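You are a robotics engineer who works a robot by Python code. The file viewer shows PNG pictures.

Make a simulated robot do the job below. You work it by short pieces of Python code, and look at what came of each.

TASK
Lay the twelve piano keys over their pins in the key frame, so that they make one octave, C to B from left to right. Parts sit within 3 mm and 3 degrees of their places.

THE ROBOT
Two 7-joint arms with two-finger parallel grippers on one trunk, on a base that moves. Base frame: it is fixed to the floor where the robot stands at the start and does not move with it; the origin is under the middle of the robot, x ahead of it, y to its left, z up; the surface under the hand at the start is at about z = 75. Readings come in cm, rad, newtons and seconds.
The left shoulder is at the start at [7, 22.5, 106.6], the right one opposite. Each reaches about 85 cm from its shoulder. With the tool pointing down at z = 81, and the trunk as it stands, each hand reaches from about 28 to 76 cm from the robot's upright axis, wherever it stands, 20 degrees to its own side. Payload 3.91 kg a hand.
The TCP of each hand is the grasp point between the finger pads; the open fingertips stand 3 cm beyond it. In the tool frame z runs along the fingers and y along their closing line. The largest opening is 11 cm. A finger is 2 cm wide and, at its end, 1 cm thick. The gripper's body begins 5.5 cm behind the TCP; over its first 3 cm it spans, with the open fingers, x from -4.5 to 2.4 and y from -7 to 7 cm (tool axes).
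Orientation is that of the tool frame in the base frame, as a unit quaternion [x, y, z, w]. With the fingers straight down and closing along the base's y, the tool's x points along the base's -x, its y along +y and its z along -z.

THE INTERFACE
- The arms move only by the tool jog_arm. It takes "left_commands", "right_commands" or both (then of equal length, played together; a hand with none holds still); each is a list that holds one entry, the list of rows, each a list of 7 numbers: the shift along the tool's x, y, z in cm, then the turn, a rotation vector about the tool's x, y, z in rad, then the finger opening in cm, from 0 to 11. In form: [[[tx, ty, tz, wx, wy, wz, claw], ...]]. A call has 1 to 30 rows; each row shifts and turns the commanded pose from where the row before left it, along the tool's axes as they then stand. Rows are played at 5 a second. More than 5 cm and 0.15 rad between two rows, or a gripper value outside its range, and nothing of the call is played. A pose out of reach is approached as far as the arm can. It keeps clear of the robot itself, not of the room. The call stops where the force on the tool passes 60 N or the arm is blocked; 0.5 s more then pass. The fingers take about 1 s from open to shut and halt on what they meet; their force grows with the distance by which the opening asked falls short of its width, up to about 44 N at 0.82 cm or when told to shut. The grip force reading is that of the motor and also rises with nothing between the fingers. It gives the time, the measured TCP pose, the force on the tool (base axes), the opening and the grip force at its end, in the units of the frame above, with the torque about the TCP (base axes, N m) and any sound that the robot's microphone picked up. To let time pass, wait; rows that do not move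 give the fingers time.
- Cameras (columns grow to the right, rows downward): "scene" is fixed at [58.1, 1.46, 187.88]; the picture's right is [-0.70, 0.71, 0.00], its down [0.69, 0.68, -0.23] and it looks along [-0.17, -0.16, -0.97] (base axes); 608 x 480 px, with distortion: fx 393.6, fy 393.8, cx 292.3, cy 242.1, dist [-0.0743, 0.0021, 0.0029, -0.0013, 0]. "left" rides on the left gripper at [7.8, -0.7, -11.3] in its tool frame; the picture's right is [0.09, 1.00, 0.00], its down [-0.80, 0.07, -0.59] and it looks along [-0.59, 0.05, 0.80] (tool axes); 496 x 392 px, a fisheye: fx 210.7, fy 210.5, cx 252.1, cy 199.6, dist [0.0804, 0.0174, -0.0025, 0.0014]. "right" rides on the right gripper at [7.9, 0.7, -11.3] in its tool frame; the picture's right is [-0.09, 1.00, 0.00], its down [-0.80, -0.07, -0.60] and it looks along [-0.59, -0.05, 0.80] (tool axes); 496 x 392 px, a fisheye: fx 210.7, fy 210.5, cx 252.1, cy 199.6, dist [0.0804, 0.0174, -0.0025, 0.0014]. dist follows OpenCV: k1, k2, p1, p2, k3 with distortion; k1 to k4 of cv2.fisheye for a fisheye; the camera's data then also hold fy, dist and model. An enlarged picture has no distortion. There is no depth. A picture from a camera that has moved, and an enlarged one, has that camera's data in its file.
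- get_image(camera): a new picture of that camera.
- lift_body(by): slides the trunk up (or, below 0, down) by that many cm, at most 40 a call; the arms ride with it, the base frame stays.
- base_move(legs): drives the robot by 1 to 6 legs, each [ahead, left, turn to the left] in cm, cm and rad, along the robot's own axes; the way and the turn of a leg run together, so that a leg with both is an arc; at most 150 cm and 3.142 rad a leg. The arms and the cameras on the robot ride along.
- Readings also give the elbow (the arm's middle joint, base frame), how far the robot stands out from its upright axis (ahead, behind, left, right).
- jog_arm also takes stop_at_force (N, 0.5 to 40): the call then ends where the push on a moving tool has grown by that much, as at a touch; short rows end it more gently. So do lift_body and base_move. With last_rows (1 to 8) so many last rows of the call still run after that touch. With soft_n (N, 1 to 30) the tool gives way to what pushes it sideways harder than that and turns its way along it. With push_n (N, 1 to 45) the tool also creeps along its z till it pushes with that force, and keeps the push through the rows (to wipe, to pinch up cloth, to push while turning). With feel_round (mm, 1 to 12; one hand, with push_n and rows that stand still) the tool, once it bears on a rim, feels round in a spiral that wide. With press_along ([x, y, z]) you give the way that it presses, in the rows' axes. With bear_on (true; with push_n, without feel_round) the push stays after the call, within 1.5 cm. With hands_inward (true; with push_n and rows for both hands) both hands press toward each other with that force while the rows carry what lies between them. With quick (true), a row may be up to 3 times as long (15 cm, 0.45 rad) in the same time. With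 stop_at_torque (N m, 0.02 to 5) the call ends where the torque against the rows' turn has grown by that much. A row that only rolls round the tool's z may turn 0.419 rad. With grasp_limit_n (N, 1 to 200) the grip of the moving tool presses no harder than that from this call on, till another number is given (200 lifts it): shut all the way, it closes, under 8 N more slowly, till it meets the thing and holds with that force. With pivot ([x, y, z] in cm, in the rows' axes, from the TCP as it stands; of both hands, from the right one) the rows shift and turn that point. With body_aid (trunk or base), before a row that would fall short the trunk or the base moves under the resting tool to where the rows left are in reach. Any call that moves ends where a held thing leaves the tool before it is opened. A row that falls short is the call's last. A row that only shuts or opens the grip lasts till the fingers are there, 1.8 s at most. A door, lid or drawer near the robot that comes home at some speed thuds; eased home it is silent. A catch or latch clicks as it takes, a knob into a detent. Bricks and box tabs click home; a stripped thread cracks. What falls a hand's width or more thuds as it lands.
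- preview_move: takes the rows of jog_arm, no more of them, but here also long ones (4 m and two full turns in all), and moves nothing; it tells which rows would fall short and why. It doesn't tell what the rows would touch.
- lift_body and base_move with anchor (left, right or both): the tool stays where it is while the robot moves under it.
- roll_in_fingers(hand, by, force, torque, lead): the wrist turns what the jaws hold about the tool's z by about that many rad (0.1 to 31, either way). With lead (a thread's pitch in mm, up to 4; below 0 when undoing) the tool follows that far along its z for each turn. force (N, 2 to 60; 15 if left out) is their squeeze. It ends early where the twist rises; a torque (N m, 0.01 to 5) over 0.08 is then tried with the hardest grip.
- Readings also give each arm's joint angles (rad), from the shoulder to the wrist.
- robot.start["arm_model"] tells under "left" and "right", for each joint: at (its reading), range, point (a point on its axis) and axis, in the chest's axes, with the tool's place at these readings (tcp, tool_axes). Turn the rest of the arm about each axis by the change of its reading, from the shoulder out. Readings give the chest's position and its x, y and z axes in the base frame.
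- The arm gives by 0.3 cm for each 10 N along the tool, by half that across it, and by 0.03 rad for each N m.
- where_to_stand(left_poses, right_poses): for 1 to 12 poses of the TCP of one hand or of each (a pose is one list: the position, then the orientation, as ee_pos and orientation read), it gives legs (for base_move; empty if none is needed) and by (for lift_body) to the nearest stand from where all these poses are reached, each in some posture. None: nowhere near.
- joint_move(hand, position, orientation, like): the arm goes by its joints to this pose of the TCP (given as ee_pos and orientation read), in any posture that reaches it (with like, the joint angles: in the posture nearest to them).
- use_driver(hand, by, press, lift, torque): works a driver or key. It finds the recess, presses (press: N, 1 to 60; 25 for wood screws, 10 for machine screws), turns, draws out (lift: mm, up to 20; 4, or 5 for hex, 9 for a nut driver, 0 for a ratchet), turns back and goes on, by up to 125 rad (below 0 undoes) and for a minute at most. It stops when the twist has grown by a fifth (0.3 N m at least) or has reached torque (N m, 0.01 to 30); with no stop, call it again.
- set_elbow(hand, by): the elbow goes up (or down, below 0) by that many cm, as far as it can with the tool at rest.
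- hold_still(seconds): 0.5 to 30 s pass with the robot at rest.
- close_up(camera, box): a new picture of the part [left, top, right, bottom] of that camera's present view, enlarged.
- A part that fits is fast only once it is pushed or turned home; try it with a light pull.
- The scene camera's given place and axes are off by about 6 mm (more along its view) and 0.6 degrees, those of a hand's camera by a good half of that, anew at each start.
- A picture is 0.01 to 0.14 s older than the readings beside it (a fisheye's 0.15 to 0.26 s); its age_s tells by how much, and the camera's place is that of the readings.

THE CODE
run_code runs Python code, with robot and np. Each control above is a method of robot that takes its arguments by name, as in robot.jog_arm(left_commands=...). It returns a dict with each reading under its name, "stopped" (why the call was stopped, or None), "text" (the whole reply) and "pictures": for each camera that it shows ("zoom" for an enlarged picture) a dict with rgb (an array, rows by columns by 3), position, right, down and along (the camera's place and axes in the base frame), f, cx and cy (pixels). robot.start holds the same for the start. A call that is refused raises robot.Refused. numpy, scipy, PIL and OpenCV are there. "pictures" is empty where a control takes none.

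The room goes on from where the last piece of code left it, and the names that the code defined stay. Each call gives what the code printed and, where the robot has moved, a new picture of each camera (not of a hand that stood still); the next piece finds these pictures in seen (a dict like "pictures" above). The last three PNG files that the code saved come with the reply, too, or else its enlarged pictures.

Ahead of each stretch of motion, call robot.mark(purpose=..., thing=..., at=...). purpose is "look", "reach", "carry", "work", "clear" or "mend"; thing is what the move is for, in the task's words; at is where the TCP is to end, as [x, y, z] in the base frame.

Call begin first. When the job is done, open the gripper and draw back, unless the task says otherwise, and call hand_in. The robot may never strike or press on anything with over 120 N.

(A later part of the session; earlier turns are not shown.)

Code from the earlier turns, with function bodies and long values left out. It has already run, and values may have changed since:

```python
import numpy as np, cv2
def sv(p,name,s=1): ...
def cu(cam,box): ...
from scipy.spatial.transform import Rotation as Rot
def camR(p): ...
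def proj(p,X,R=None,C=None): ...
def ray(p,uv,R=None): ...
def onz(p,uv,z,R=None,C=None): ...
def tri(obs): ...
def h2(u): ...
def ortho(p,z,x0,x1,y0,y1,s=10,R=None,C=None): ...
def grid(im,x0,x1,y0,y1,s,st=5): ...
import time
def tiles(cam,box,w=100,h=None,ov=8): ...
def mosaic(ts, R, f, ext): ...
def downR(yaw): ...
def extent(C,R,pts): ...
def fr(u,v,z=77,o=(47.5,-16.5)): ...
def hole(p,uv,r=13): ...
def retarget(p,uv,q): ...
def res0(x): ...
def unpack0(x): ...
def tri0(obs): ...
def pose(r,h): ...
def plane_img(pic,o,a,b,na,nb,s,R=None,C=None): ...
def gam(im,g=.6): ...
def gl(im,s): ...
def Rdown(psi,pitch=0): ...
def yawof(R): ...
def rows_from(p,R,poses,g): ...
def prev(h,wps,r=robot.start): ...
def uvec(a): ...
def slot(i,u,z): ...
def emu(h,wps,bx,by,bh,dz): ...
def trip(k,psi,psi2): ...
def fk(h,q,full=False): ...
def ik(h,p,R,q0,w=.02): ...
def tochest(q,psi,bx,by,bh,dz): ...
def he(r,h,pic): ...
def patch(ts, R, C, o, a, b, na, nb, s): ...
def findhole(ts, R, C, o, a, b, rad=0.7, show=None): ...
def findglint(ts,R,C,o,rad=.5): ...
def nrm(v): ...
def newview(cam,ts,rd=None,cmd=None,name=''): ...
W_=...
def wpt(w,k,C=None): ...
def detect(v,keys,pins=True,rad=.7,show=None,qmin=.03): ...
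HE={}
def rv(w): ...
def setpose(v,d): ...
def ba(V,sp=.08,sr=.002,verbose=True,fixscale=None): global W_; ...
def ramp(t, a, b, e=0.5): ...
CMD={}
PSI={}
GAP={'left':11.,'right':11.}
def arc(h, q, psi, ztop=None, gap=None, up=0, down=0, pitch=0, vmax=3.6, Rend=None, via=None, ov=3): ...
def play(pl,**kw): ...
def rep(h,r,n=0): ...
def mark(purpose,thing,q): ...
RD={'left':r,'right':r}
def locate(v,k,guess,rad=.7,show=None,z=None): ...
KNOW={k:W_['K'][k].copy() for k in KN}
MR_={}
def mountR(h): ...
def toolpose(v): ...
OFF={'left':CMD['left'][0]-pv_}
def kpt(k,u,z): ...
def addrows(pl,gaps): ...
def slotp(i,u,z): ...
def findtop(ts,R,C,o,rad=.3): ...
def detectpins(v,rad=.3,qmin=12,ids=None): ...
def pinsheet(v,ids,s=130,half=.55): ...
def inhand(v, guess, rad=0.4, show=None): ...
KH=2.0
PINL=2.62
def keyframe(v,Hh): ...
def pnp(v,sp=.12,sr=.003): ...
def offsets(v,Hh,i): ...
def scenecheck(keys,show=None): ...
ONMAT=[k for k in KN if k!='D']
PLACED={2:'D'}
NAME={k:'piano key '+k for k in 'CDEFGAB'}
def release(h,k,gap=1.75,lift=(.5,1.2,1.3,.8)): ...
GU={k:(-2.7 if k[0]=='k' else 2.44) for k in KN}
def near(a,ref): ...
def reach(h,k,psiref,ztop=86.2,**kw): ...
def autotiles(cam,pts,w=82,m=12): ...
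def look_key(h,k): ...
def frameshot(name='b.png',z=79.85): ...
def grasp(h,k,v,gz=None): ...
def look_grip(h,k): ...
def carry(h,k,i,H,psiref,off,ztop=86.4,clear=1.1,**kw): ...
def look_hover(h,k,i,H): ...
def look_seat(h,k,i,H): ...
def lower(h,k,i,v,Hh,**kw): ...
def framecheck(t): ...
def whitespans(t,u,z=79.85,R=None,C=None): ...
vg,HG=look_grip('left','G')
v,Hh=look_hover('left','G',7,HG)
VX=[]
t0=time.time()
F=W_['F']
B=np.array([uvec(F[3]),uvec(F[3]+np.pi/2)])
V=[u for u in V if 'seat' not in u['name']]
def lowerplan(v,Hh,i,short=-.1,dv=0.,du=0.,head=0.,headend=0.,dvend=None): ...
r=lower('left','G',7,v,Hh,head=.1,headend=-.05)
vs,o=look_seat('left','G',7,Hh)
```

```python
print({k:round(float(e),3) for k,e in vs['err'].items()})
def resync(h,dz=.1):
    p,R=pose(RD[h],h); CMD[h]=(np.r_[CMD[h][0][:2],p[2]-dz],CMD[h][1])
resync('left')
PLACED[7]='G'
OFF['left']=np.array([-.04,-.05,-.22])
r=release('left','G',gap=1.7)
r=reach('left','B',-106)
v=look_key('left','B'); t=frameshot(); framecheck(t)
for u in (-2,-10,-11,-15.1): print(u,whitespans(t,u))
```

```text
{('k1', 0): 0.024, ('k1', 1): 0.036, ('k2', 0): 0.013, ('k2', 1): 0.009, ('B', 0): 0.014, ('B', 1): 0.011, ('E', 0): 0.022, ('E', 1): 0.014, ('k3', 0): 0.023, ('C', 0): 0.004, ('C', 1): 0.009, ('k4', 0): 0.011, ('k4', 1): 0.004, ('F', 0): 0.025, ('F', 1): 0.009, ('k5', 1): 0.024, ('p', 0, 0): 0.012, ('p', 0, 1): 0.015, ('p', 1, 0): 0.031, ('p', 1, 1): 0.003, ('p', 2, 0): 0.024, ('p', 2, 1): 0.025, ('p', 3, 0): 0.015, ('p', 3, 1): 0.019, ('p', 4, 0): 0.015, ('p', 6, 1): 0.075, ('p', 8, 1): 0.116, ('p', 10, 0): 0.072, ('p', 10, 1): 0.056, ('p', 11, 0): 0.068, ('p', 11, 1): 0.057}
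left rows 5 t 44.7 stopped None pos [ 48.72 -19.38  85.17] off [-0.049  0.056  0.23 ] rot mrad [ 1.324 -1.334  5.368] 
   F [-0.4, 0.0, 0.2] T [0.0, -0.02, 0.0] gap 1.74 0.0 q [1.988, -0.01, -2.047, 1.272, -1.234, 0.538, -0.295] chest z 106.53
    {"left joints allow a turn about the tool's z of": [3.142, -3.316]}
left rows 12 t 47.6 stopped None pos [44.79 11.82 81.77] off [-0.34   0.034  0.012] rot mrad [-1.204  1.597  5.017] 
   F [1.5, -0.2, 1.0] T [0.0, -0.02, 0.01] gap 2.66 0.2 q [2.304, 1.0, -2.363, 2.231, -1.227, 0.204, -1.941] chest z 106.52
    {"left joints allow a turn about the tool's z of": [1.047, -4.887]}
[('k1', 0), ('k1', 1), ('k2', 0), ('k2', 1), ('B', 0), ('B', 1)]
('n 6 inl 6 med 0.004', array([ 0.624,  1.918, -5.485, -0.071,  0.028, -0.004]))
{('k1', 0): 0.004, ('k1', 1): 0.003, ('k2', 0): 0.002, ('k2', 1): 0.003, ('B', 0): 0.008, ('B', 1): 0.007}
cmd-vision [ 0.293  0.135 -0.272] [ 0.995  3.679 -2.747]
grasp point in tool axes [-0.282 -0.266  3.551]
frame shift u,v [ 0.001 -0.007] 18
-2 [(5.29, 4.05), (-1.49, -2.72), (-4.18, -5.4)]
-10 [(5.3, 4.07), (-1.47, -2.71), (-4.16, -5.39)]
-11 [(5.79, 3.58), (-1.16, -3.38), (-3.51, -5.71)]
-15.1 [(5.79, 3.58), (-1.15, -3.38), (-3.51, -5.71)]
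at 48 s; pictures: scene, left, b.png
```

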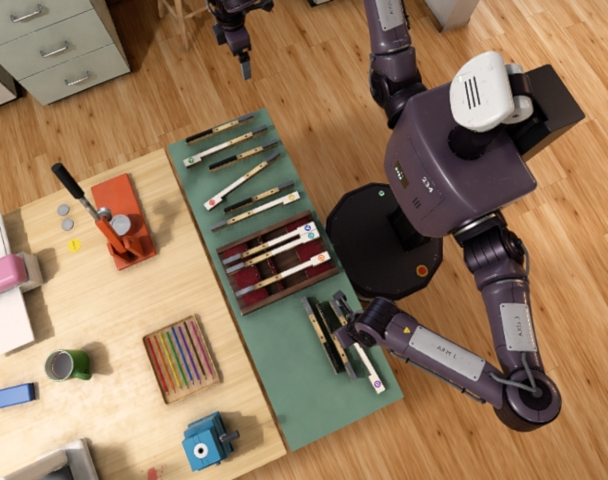

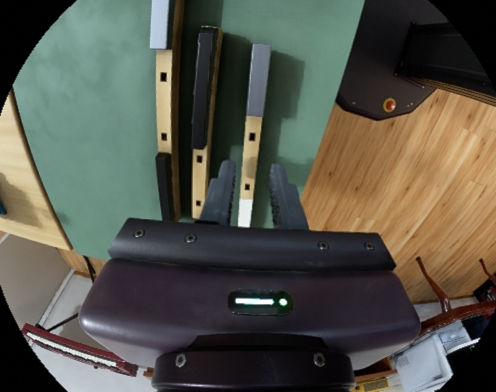

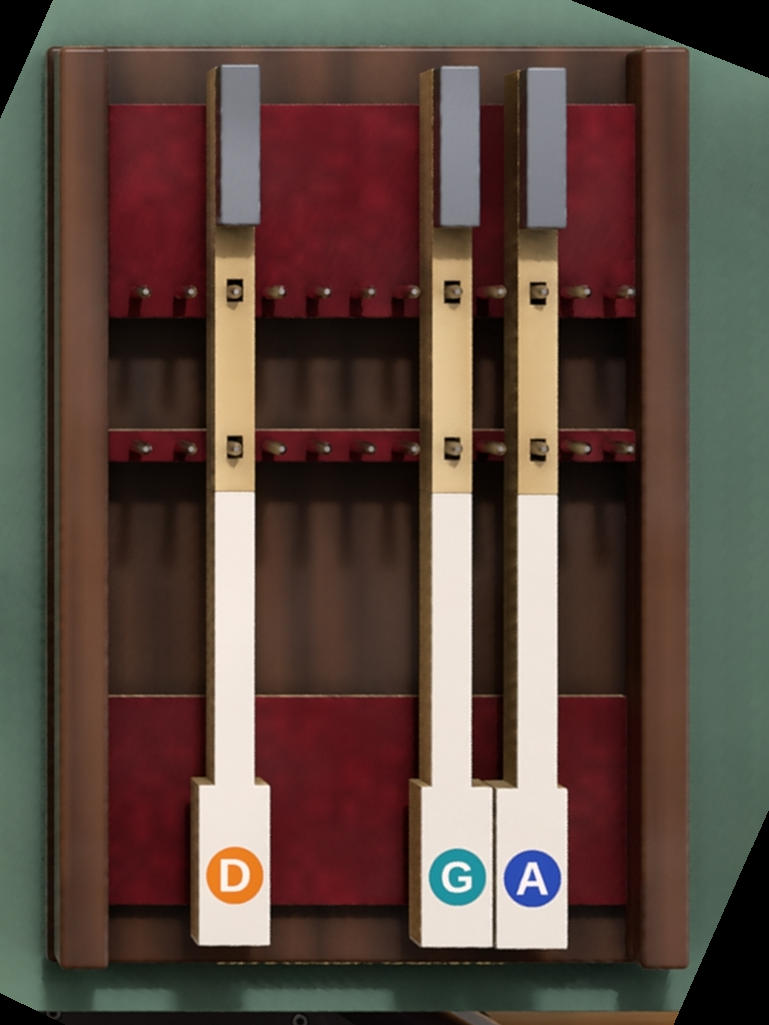

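```python
r=grasp('left','B',v); assert 1.0<r['left_finger_gap']<1.3
vg,HG=look_grip('left','B'); assert np.abs(HG-[[-2.44,0,1.5],[2.44,0,1.5]]).max()<.35
r=carry('left','B',11,HG,-21,np.array([-.18,0.0,-.35]))
time.sleep(.5)
v,Hh=look_hover('left','B',11,HG)
```

```text
left rows 5 t 50.2 stopped None pos [45.41 11.92 78.35] off [-0.053 -0.052  0.144] rot mrad [ 0.5    1.839 -0.531] 
   F [-0.4, 1.1, 1.6] T [-0.06, 0.02, -0.02] gap 1.13 43.9 q [2.117, 1.03, -2.279, 2.18, -1.229, 0.093, -1.984] chest z 106.51
    {"left joints allow a turn about the tool's z of": [1.047, -4.887]}
[('k1', 0), ('k1', 1), ('k2', 0)]
('n 3 inl 3 med 0.003', array([-0.616,  0.668,  0.195,  0.128,  0.055, -0.045]))
cmd-vision [ 0.111  0.128 -0.287] [-0.186  1.324 -2.149]
scale 0.998029242072745 [array([0.71, 0.47]), array([0.716, 0.505])]
holes in hand [-2.312 -0.02   1.491  2.584 -0.026  1.488]
left rows 16 t 54.6 stopped None pos [ 46.49 -24.33  84.59] off [-0.196  0.052 -0.003] rot mrad [-1.604  2.331 -1.362] 
   F [0.9, -0.3, -0.6] T [0.0, -0.03, -0.02] gap 1.13 43.8 q [1.951, -0.18, -2.039, 1.105, -1.25, 0.567, -0.276] chest z 106.56
    {"left joints allow a turn about the tool's z of": [2.094, -3.316]}
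keys only ('n 12 inl 12 med 0.003', array([-0.806, -0.327, -0.963, -0.009, -0.185,  0.007]))
('n 30 inl 20 med 0.016', array([ 0.74 , -1.515, -1.595,  0.001, -0.129, -0.052]))
cmd-vision [-0.143  0.051 -0.182] [ 2.93   3.563 -2.052]
   hole [-2.308 -0.002  1.491] 0.19 [0.704 0.508]
   hole [ 2.581 -0.017  1.488] 0.32 [0.716 0.513]
slip [ 0.004  0.018 -0.    -0.002  0.009  0.   ]
mouths - pin tops [ 0.001 -0.053  0.923 -0.005 -0.028  0.943]
at 55 s; pictures: scene, left, a.png
```

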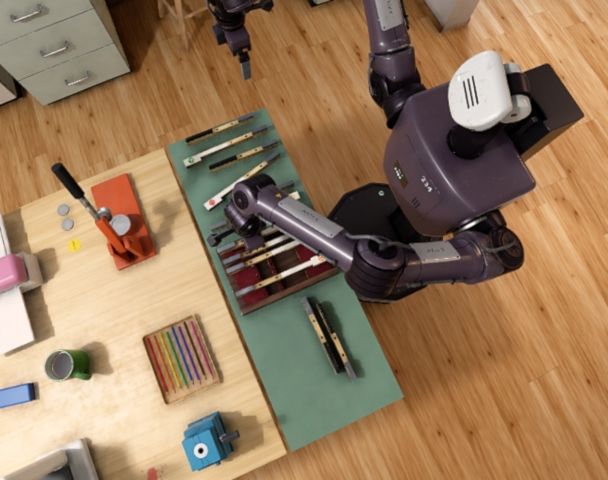

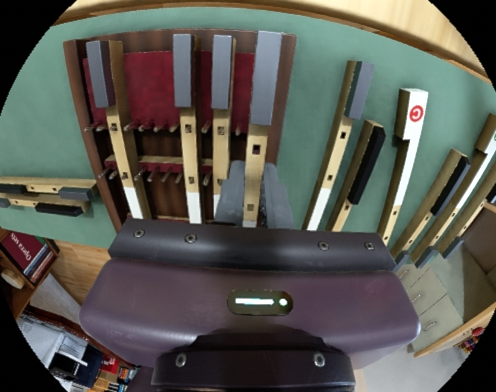

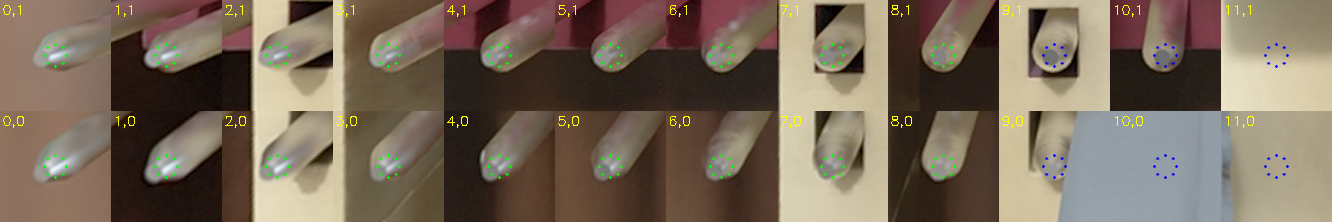

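```python
v['obs']={k:d for k,d in v['obs'].items() if k[0]!='p'}
print(pnp(v)); print(offsets(v,Hh,11))
sv(np.vstack([pinsheet(v,[(n,j) for n in range(12)],s=180,half=.42) for j in (1,0)]),'a.png')
```

```text
('n 12 inl 12 med 0.003', array([-0.806, -0.327, -0.963, -0.009, -0.185,  0.007]))
[[-0.011 -0.066  0.858]
 [-0.017 -0.04   0.871]]
at 55 s; pictures: a.png
```

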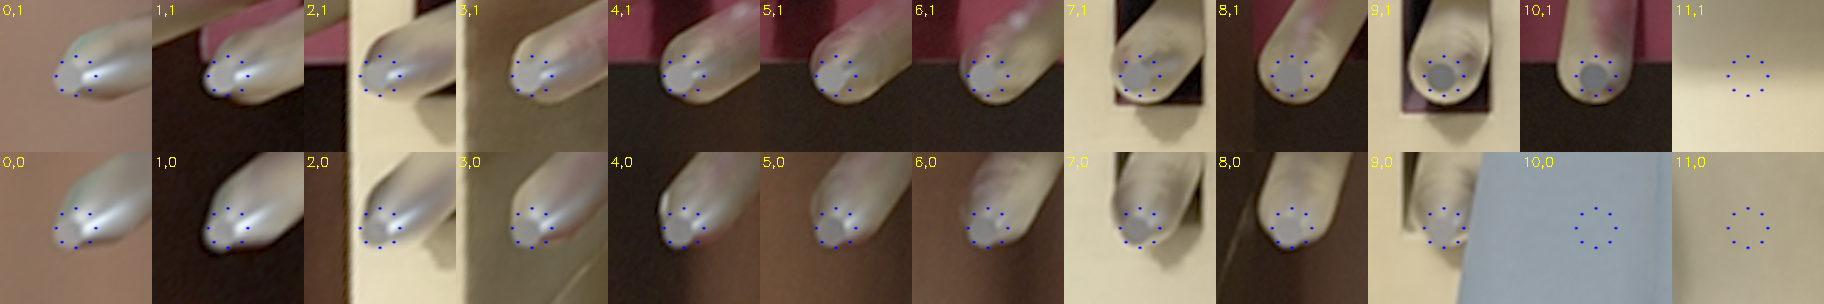

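```python
def look_seat(h,k,i,H):
    ts=autotiles(h,[wpt(W_,(n,j)) for n in ONMAT[:] for j in range(2)]+[wpt(W_,('p',n,j)) for n in range(12) for j in range(2)])
    v=newview(h,ts,RD[h],CMD[h],h[0].upper()+'seat'+k); setpose(v,HE[h])
    detect(v,ONMAT,pins=False,rad=.7); pnp(v); detect(v,ONMAT,pins=False,rad=.4); print(pnp(v))
    p,R=toolpose(v); print('cmd-vision',CMD[h][0]-p,1e3*Rot.from_matrix(CMD[h][1].T@R).as_rotvec())
    o=offsets(v,H,i); print('mouths - pin tops',o.ravel())
    F=W_['F']; im,_=patch(ts,v['R'],v['C'],slotp(i,3,F[2]-.52),uvec(F[3]-np.pi/2),-uvec(F[3]),9,8,80); sv(gam(im,.7),'c.png')
    return v,o
VH={'B':v}
r=lower('left','B',11,v,Hh,short=.0,dv=-.02,head=-.02,headend=0)
vs,o=look_seat('left','B',11,Hh)
```

```text
shift u,v,z [ 0.023  0.039 -3.484] turn mrad [-1.468 -2.655  5.306] clear of pins 0.86
left rows 10 t 57.4 stopped stopped in row 10 (left hand): the force on the tool changed by as much as was asked; the commanded pose now lies on the row's line, as far along as the tool got pos [ 46.47 -24.38  81.37] off [-0.251 -0.027  0.261] rot mrad [1.848 4.615 0.084] 
   F [0.2, -0.1, -0.1] T [0.0, 0.02, 0.0] gap 1.13 44.0 q [1.89, -0.183, -2.059, 1.105, -1.21, 0.518, -0.267] chest z 106.55
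    {"left joints allow a turn about the tool's z of": [2.094, -3.316], 'stopped in row 10 (left hand)': "the force on the tool changed by as much as was asked; the commanded pose now lies on the row's line, as far along as the tool got"}
('n 11 inl 11 med 0.002', array([ 1.044,  0.289, -2.986, -0.036, -0.145,  0.089]))
cmd-vision [-0.111 -0.01  -0.495] [ 4.509  4.634 -0.627]
mouths - pin tops [-0.033  0.049 -2.244 -0.039  0.036 -2.232]
at 57 s; pictures: scene, left, c.png
```

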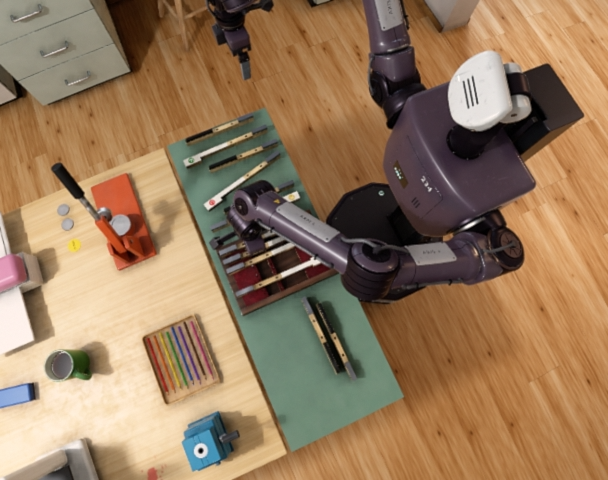

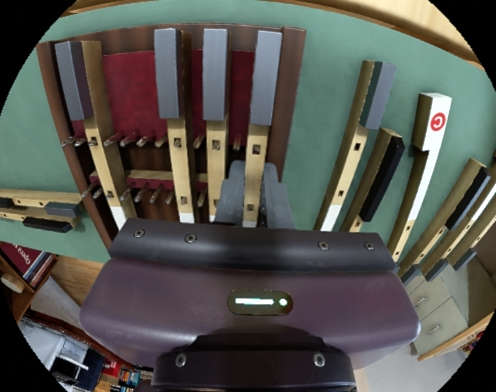

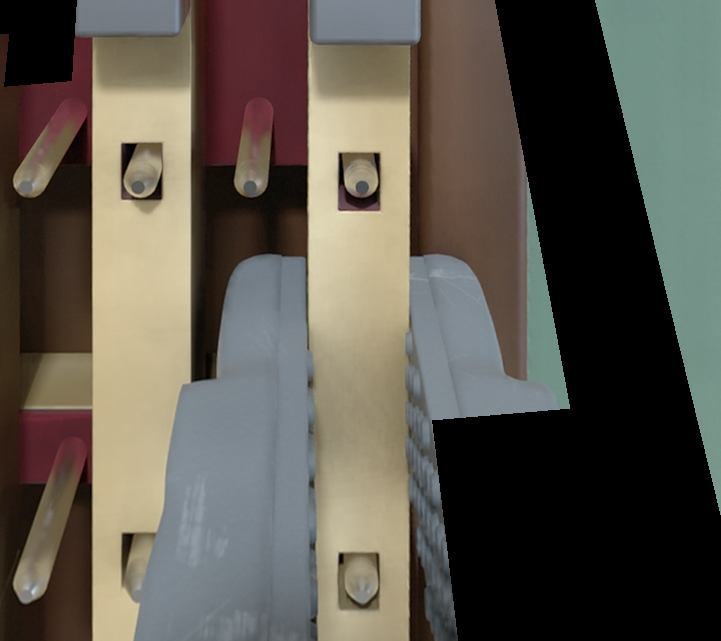

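```python
resync('left')
PLACED[11]='B'
OFF['left']=np.array([.05,.03,-.27])
r=release('left','B',gap=1.7)
r=reach('left','k1',-110)
v=look_key('left','k1'); t=frameshot(); framecheck(t)
for u in (-2,-10,-11,-15.1): print(u,whitespans(t,u))
```

```text
left rows 5 t 59.2 stopped None pos [ 46.68 -24.49  85.24] off [-0.041 -0.137  0.17 ] rot mrad [1.85  4.613 2.049] 
   F [-0.4, 0.2, -0.3] T [0.02, 0.03, 0.0] gap 1.74 0.1 q [1.96, -0.18, -2.033, 1.1, -1.264, 0.576, -0.295] chest z 106.55
    {"left joints allow a turn about the tool's z of": [2.094, -3.316]}
left rows 13 t 62.8 stopped None pos [52.59 10.43 82.6 ] off [-0.136  0.016  0.092] rot mrad [3.275 2.296 0.108] 
   F [-0.5, -0.4, -0.5] T [-0.02, 0.02, -0.03] gap 2.64 0.1 q [2.22, 0.878, -2.32, 1.93, -1.218, 0.29, -2.166] chest z 106.58
    {"left joints allow a turn about the tool's z of": [0.873, -5.236]}
[('k1', 0), ('k1', 1), ('k2', 0)]
('n 3 inl 3 med 0.005', array([-0.221,  1.083,  0.28 ,  0.123,  0.014,  0.069]))
{('k1', 0): 0.007, ('k1', 1): 0.001, ('k2', 0): 0.005}
cmd-vision [ 0.234  0.05  -0.412] [ 1.935  1.415 -1.554]
grasp point in tool axes [-0.085 -0.161  2.742]
frame shift u,v [ 0.002 -0.007] 16
-2 [(5.29, 4.05), (-1.49, -2.72), (-4.18, -5.4), (-6.86, -8.11)]
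-10 [(5.29, 4.07), (-1.47, -2.71), (-4.16, -5.39), (-6.84, -8.09)]
-11 [(5.79, 3.58), (-1.16, -3.38), (-3.51, -5.71), (-5.84, -8.07)]
-15.1 [(5.79, 3.58), (-1.15, -3.38), (-3.51, -5.71), (-5.84, -8.05)]
at 63 s; pictures: scene, left, b.png
```

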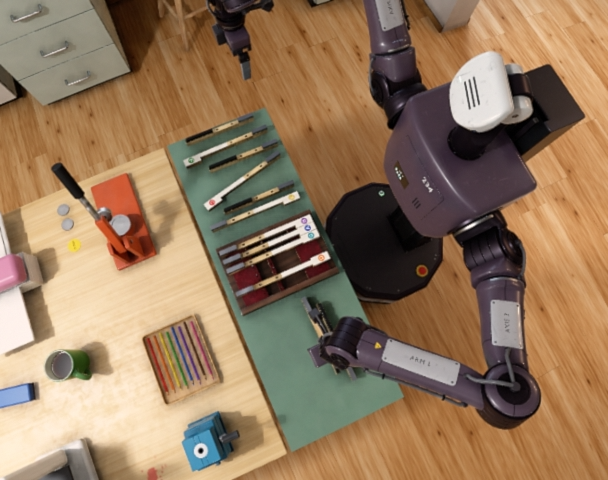

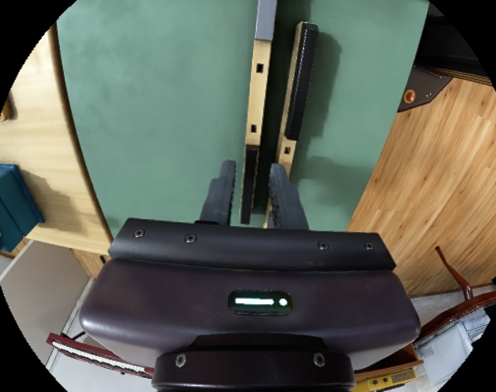

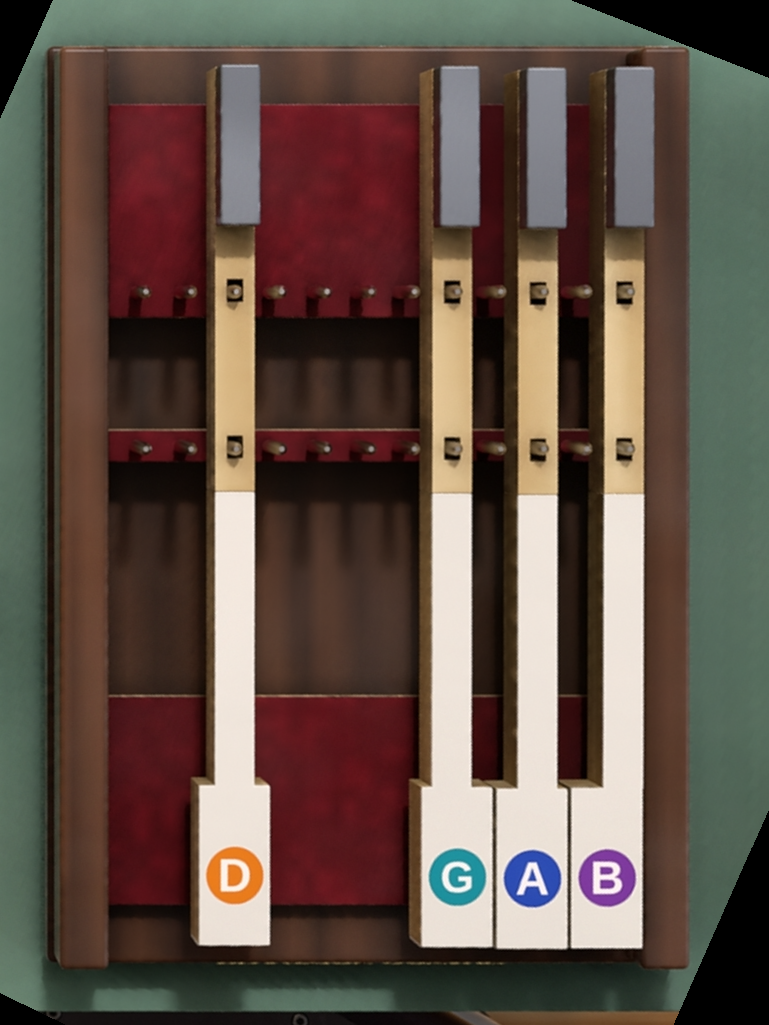

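```python
ims=[]
for k,u in (('k1',V[1]),('k2',V[1]),('k3',V[2]),('k4',V[2]),('k5',V[5])):
    a=KNOW[k][2]; im,_=patch(u['ts'],u['R'],u['C'],kpt(k,.7,W_['zk']),uvec(a),uvec(a-np.pi/2),26,2.6,70); im=gam(im,.6).copy()
    for y in (-.6,.6): im[int(round((1.3+y)*70)),::8]=(255,0,0)
    for x in (-10.4,11.9): im[::8,int(round((13-.7+x)*70))]=(255,0,0)
    ims.append(im)
sv(np.vstack(ims),'a.png')
```

```text
at 63 s; pictures: a.png
```

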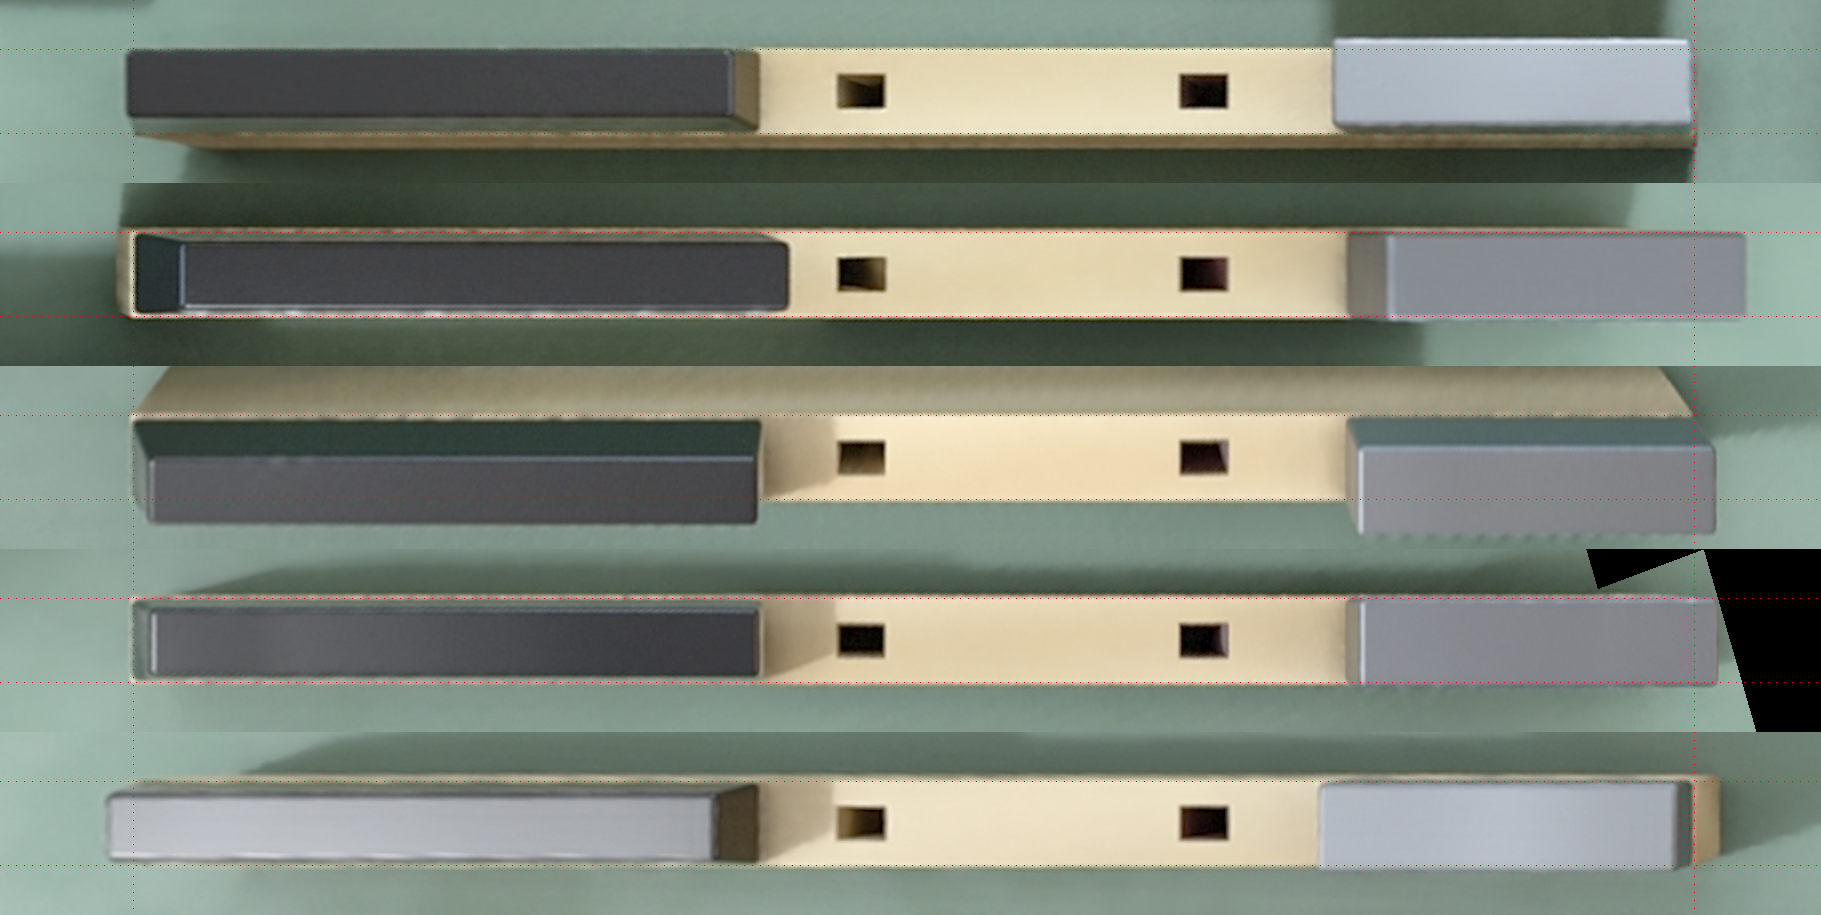

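```python
for k in GU:
    if k[0]=='k': GU[k]=-2.55
r=grasp('left','k1',v)
vg,HG=look_grip('left','k1')
p,R=toolpose(vg); ts=tiles('left',[215,0,300,235],w=82)
im,_=patch(ts,vg['R'],vg['C'],p+R@[5,0,HG[:,2].mean()],R[:,0],R[:,1],16,5,100); IMG=gam(im,.6); sv(IMG,'a.png')
```

```text
left rows 5 t 65.0 stopped None pos [52.6  10.22 79.91] off [-0.259 -0.074  0.144] rot mrad [ 2.606  1.854 -1.447] 
   F [0.3, -0.1, -0.2] T [-0.01, 0.02, -0.03] gap 1.14 44.0 q [2.101, 0.89, -2.269, 1.904, -1.208, 0.218, -2.18] chest z 106.59
    {"left joints allow a turn about the tool's z of": [0.873, -5.236]}
[('k2', 0)]
('n 3 inl 3 med 0.010', array([-1.564,  0.309,  0.528,  0.094,  0.147,  0.12 ]))
cmd-vision [ 0.238  0.069 -0.33 ] [ 1.591  0.014 -1.595]
scale 1.0015943541402024 [array([0.702, 0.488]), array([0.709, 0.505])]
holes in hand [ 2.53  -0.01   3.139  7.426  0.007  3.136]
at 65 s; pictures: scene, left, a.png
```

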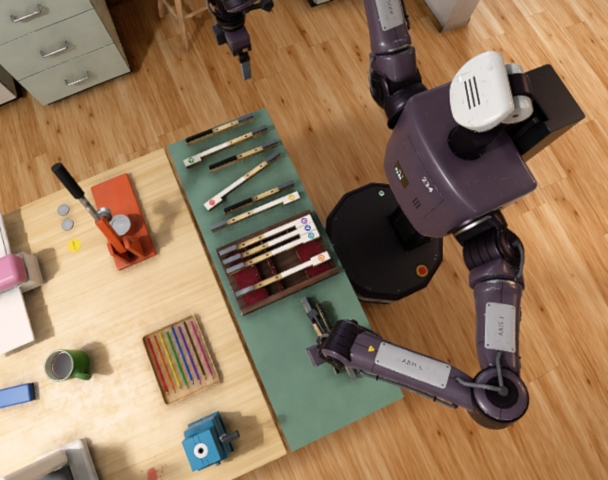

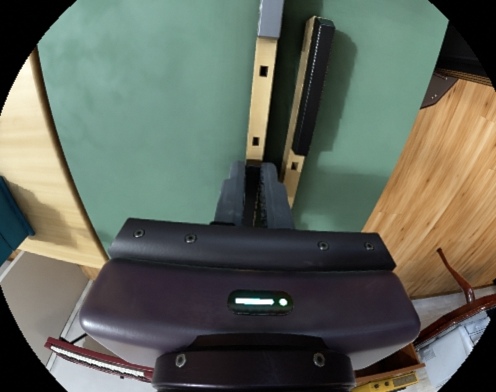

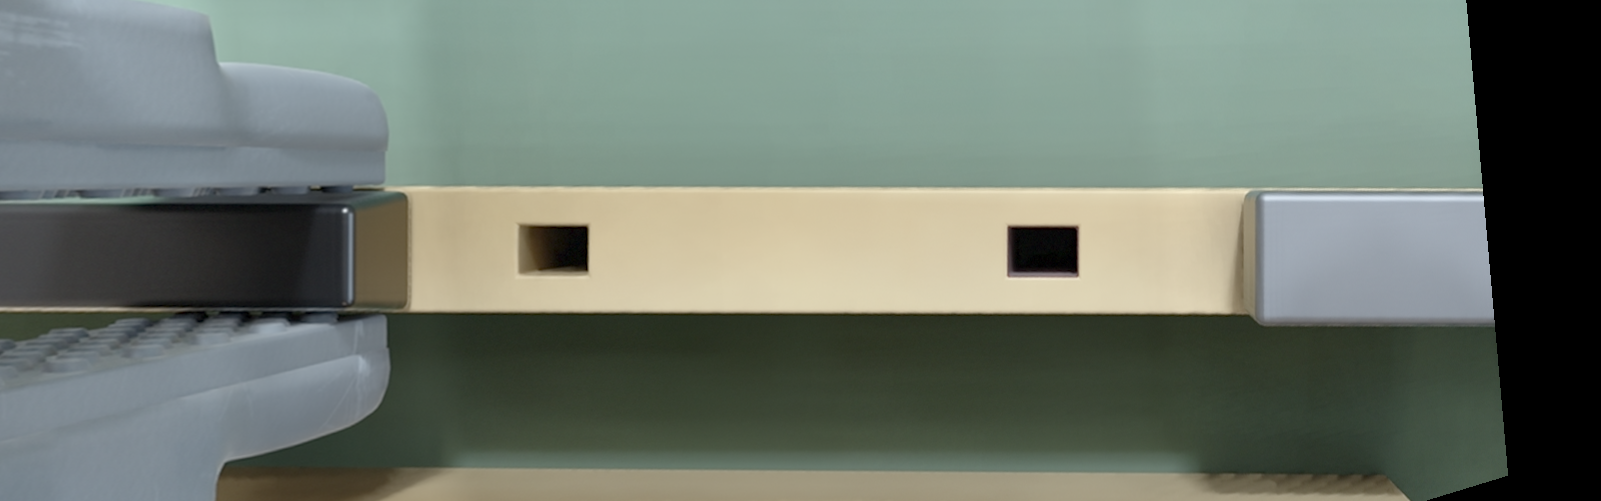

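```python
h='left'; p0,R0=CMD[h]; poses=[(p0+[0,0,z],R0) for z in 4.0*ramp(np.arange(1,4),0,3)]
F=W_['F']; OFFH=np.array([-.12,-.05,-.35])
q=slotp(8,W_['rows']/2-HG[:,0].mean(),F[2]+1.25+KH+HG[:,2].mean())+OFFH
mark('carry',NAME['k1'],q)
r=play(dict(h=h,rows=rows_from(p0,R0,poses,0),end=poses[-1],psi=PSI[h],gap=0))
ts=tiles('left',[215,0,300,235],w=82); v=newview(h,ts,r); setpose(v,HE[h]); Hh=inhand(v,HG); print(Hh-HG)
p,R=toolpose(v); im,_=patch(ts,v['R'],v['C'],p+R@[5,0,HG[:,2].mean()],R[:,0],R[:,1],16,5,100); sv(np.vstack([IMG[100:400],gam(im,.6)[100:400]]),'a.png')
```

```text
left rows 3 t 66.0 stopped None pos [52.62 10.32 84.07] off [-0.239  0.026  0.304] rot mrad [ 0.967  0.709 -4.233] 
   F [-0.5, -0.4, -0.3] T [0.06, -0.03, 0.02] gap 1.14 44.1 q [2.183, 0.902, -2.227, 1.916, -1.299, 0.288, -2.187] chest z 106.59
    {"left joints allow a turn about the tool's z of": [0.873, -5.236]}
   hole [ 2.523 -0.016  3.139] 0.22 [0.692 0.488]
   hole [ 7.429 -0.014  3.136] 0.21 [0.722 0.517]
[[-0.006 -0.007  0.   ]
 [ 0.004 -0.021 -0.   ]]
at 66 s; pictures: scene, left, a.png
```

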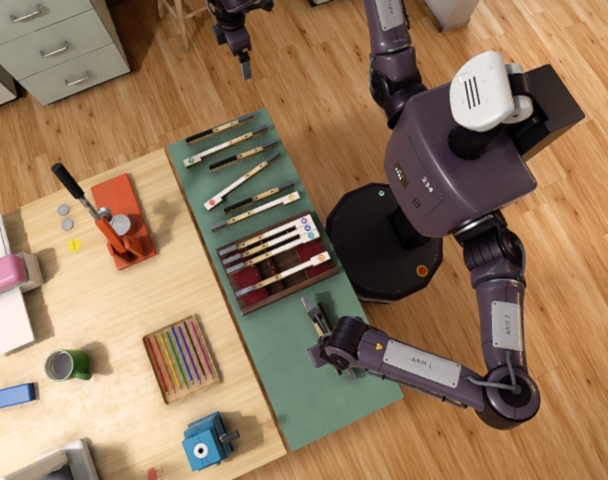

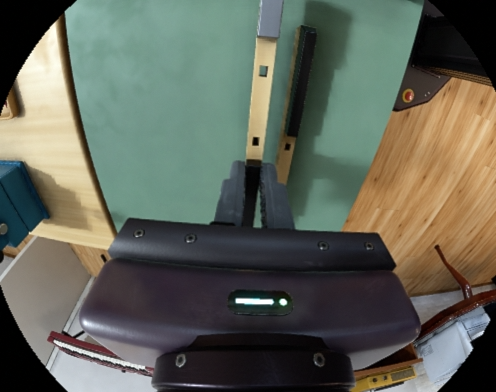

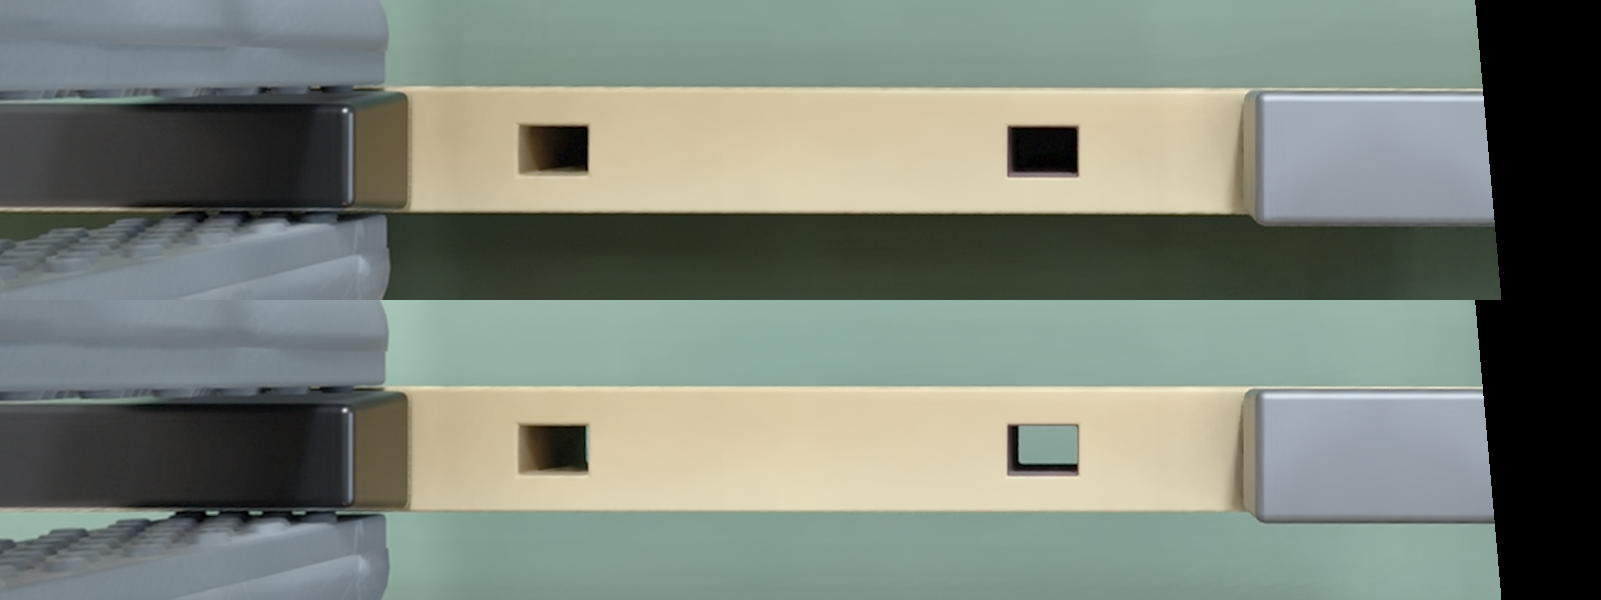

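```python
pl=arc(h,q,W_['F'][3],ztop=88.0,up=0,down=1,ov=3,vmax=4.2)
mark('carry',NAME['k1'],q); r=play(pl); ONMAT.remove('k1')
def look_hover(h,k,i,H):
    ts=autotiles(h,[wpt(W_,(n,j)) for n in ONMAT for j in range(2)]+[wpt(W_,('p',n,j)) for n in range(12) for j in range(2)]+[slotp(i,u,83.5) for u in (-1,2,4.9,8,11.5)])
    v=newview(h,ts,RD[h],CMD[h],h[0].upper()+'hov'+k); setpose(v,HE[h])
    detect(v,ONMAT,pins=False,rad=.7); pnp(v); detect(v,ONMAT,pins=False,rad=.4); print(pnp(v))
    p,R=toolpose(v); print('cmd-vision',CMD[h][0]-p,1e3*Rot.from_matrix(CMD[h][1].T@R).as_rotvec())
    Hh=inhand(v,H); print('slip',(Hh-H).ravel()); print('mouths - pin tops',offsets(v,Hh,i).ravel())
    sv(np.vstack([pinsheet(v,[(n,j) for n in range(12)],s=180,half=.42) for j in (1,0)]),'a.png')
    VH[k]=v; return v,Hh
v,Hh=look_hover('left','k1',8,HG)
```

```text
left rows 14 t 69.2 stopped None pos [ 43.47 -19.18  86.54] off [-0.193 -0.241  0.149] rot mrad [1.091 5.902 0.605] 
   F [0.2, 0.7, -1.0] T [0.01, 0.05, -0.01] gap 1.14 44.5 q [2.054, 0.026, -1.976, 1.485, -1.22, 0.504, -0.115] chest z 106.49
    {"left joints allow a turn about the tool's z of": [3.316, -3.142]}
('n 12 inl 12 med 0.003', array([-2.804,  1.473,  1.675, -0.192, -0.14 , -0.158]))
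cmd-vision [-0.098  0.172 -0.349] [-1.724  2.157  0.561]
   hole [ 2.536 -0.004  3.139] 0.23 [0.702 0.507]
   hole [ 7.429 -0.007  3.136] 0.31 [0.711 0.511]
slip [ 0.006  0.006 -0.     0.003 -0.014 -0.   ]
mouths - pin tops [ 0.077 -0.222  1.253  0.074 -0.221  1.267]
at 69 s; pictures: scene, left, a.png
```

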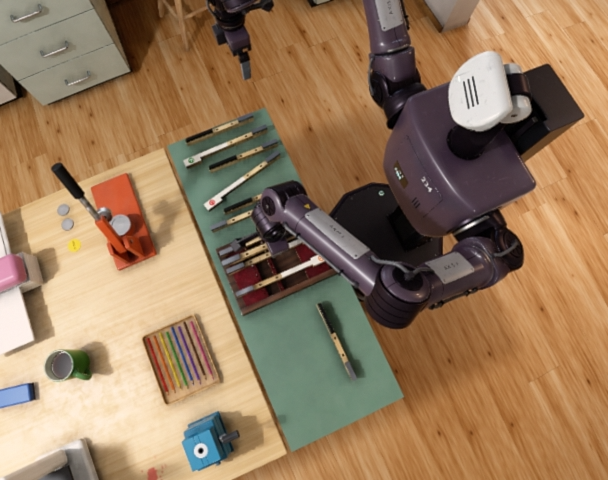

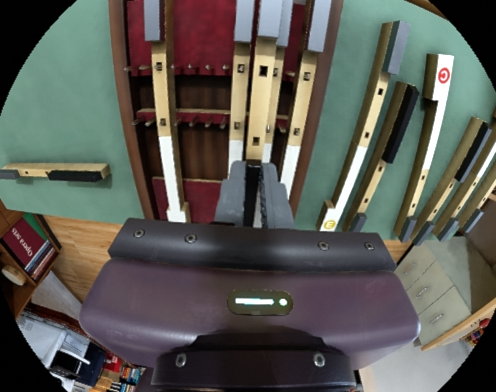

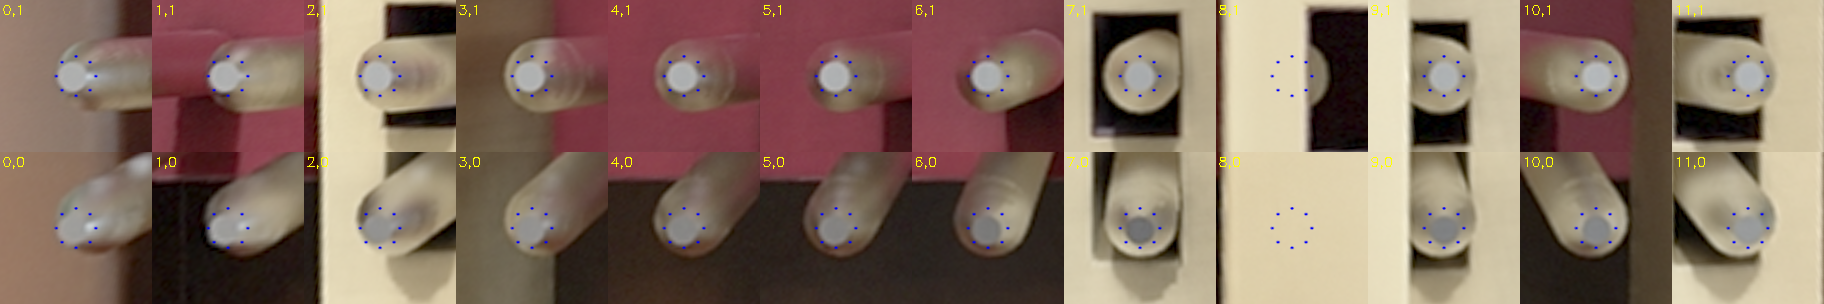

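```python
def ease(h,k,i,v,Hh,clear,dv=0.,du=0.,head=None):
    p,R,K,mid=keyframe(v,Hh); F=W_['F']; head=dv if head is None else head
    Rt=Rdown(F[3]-(head-dv)/17.95)@K.T; dp=slotp(i,W_['rows']/2+du,F[2]+clear)+uvec(F[3]+np.pi/2)*dv-Rt@mid-p; dR=Rot.from_matrix(R.T@Rt).as_rotvec()
    print('shift',dp,'turn',dR*1e3); assert np.linalg.norm(dp)<1.2
    p0,R0=CMD[h]; poses=[(p0+dp*s,R0@rv(dR*s)) for s in (.5,1)]
    mark('carry',NAME[k],poses[-1][0])
    return play(dict(h=h,rows=rows_from(p0,R0,poses,GAP[h]),end=poses[-1],psi=PSI[h]-dR[2],gap=GAP[h]),stop_at_force=4)
r=ease('left','k1',8,v,Hh,.82,dv=.02,du=.04)
v,Hh=look_hover('left','k1',8,HG)
def rearshot(v,i,name='c.png',z=.65):
    F=W_['F']; im,_=patch(v['ts'],v['R'],v['C'],slotp(i,4,F[2]+z),uvec(F[3]-np.pi/2),-uvec(F[3]),7,12,80); sv(gam(im,.7),name)
rearshot(v,8)
```

```text
shift [ 0.064  0.225 -0.426] turn [ 1.724 -2.852  0.112]
left rows 2 t 70.7 stopped None pos [ 43.58 -18.73  86.23] off [-0.147 -0.016  0.265] rot mrad [-0.993  6.788  2.455] 
   F [-0.1, -0.1, -0.6] T [0.02, 0.07, -0.03] gap 1.14 44.3 q [2.047, 0.037, -1.981, 1.494, -1.218, 0.499, -0.12] chest z 106.49
    {"left joints allow a turn about the tool's z of": [3.316, -3.142]}
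('n 12 inl 12 med 0.005', array([ 1.343, -1.433, -0.693,  0.045,  0.13 ,  0.024]))
cmd-vision [-0.092  0.067 -0.36 ] [0.826 5.459 1.149]
   hole [ 2.535 -0.005  3.139] 0.22 [0.703 0.507]
   hole [ 7.428 -0.012  3.136] 0.32 [0.712 0.509]
slip [ 0.005  0.004 -0.     0.002 -0.019 -0.   ]
mouths - pin tops [0.015 0.129 0.839 0.011 0.129 0.855]
at 71 s; pictures: scene, left, a.png, c.png
```

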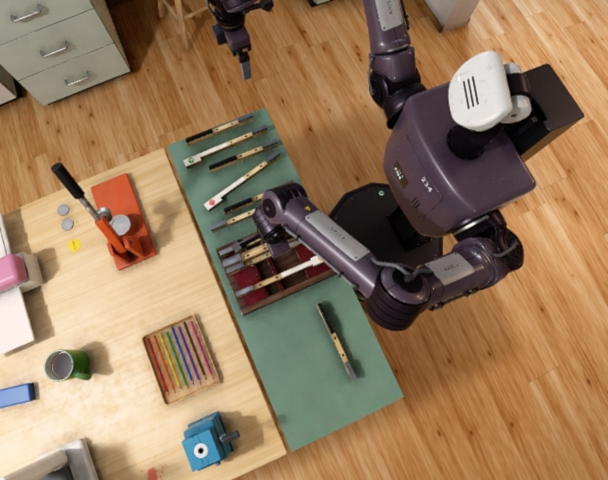

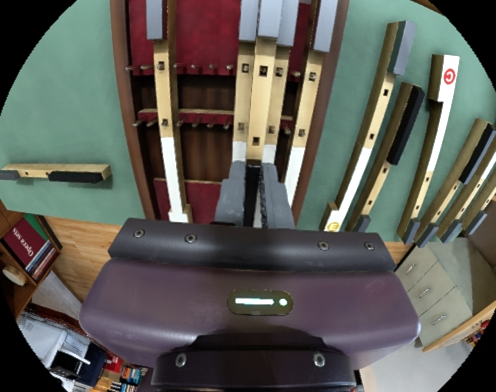

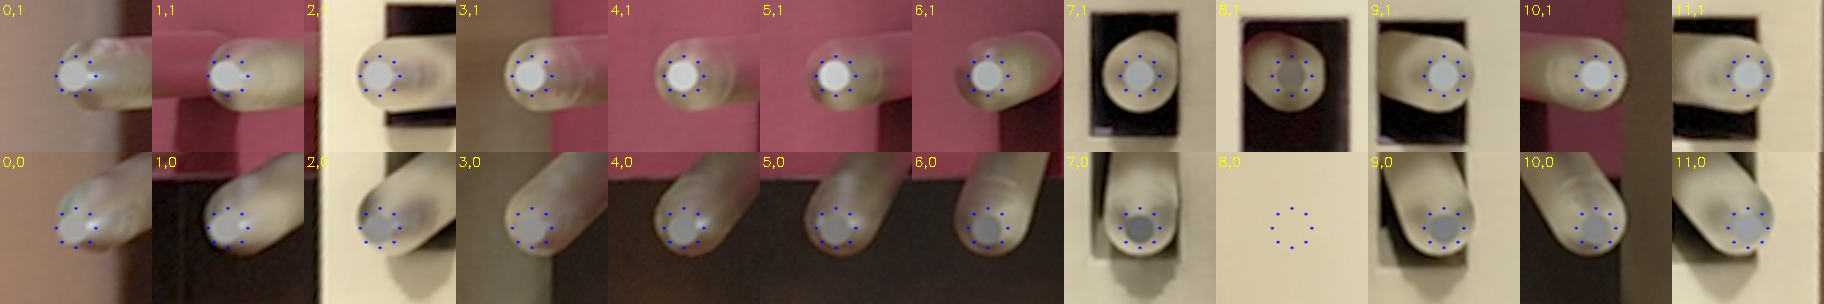

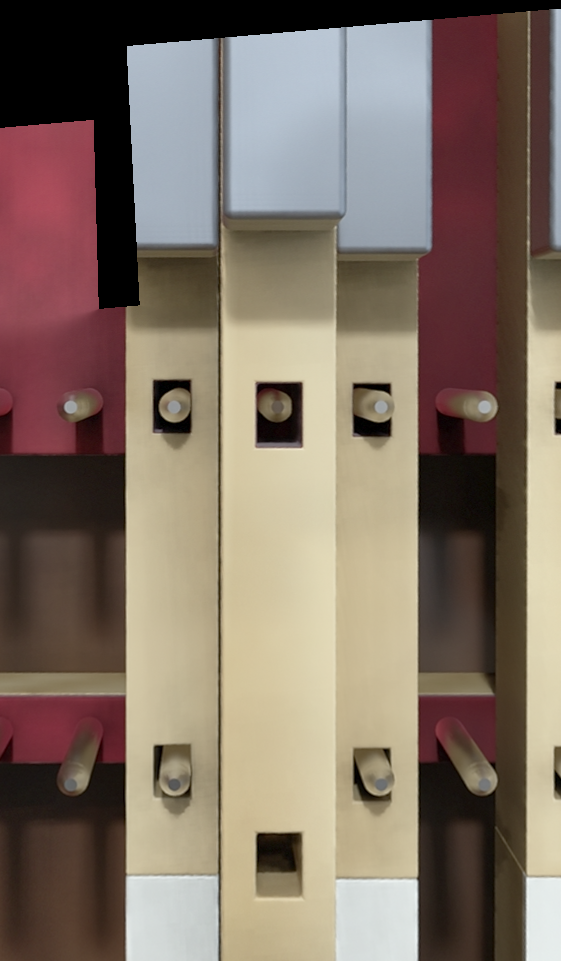

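```python
r=lower('left','k1',8,v,Hh,short=.08,dv=.03,du=.05,head=.03,headend=.03)
vs,o=look_seat('left','k1',8,Hh)
```

```text
shift u,v,z [ 0.054 -0.086 -3.371] turn mrad [-2.549 -3.299  0.023] clear of pins 0.85
left rows 10 t 73.1 stopped None pos [ 43.54 -18.82  82.82] off [-0.206 -0.007  0.225] rot mrad [ 1.561 10.084  2.442] 
   F [0.3, -1.3, 0.3] T [0.0, 0.05, -0.04] gap 1.14 43.6 q [1.983, 0.028, -2.009, 1.491, -1.176, 0.438, -0.108] chest z 106.49
    {"left joints allow a turn about the tool's z of": [3.316, -3.142]}
('n 9 inl 9 med 0.003', array([-0.573, -2.075, -1.319, -0.027,  0.059, -0.072]))
cmd-vision [-0.04   0.04  -0.464] [3.567 6.441 2.241]
mouths - pin tops [-0.001  0.048 -2.434 -0.005  0.043 -2.429]
at 73 s; pictures: scene, left, c.png
```

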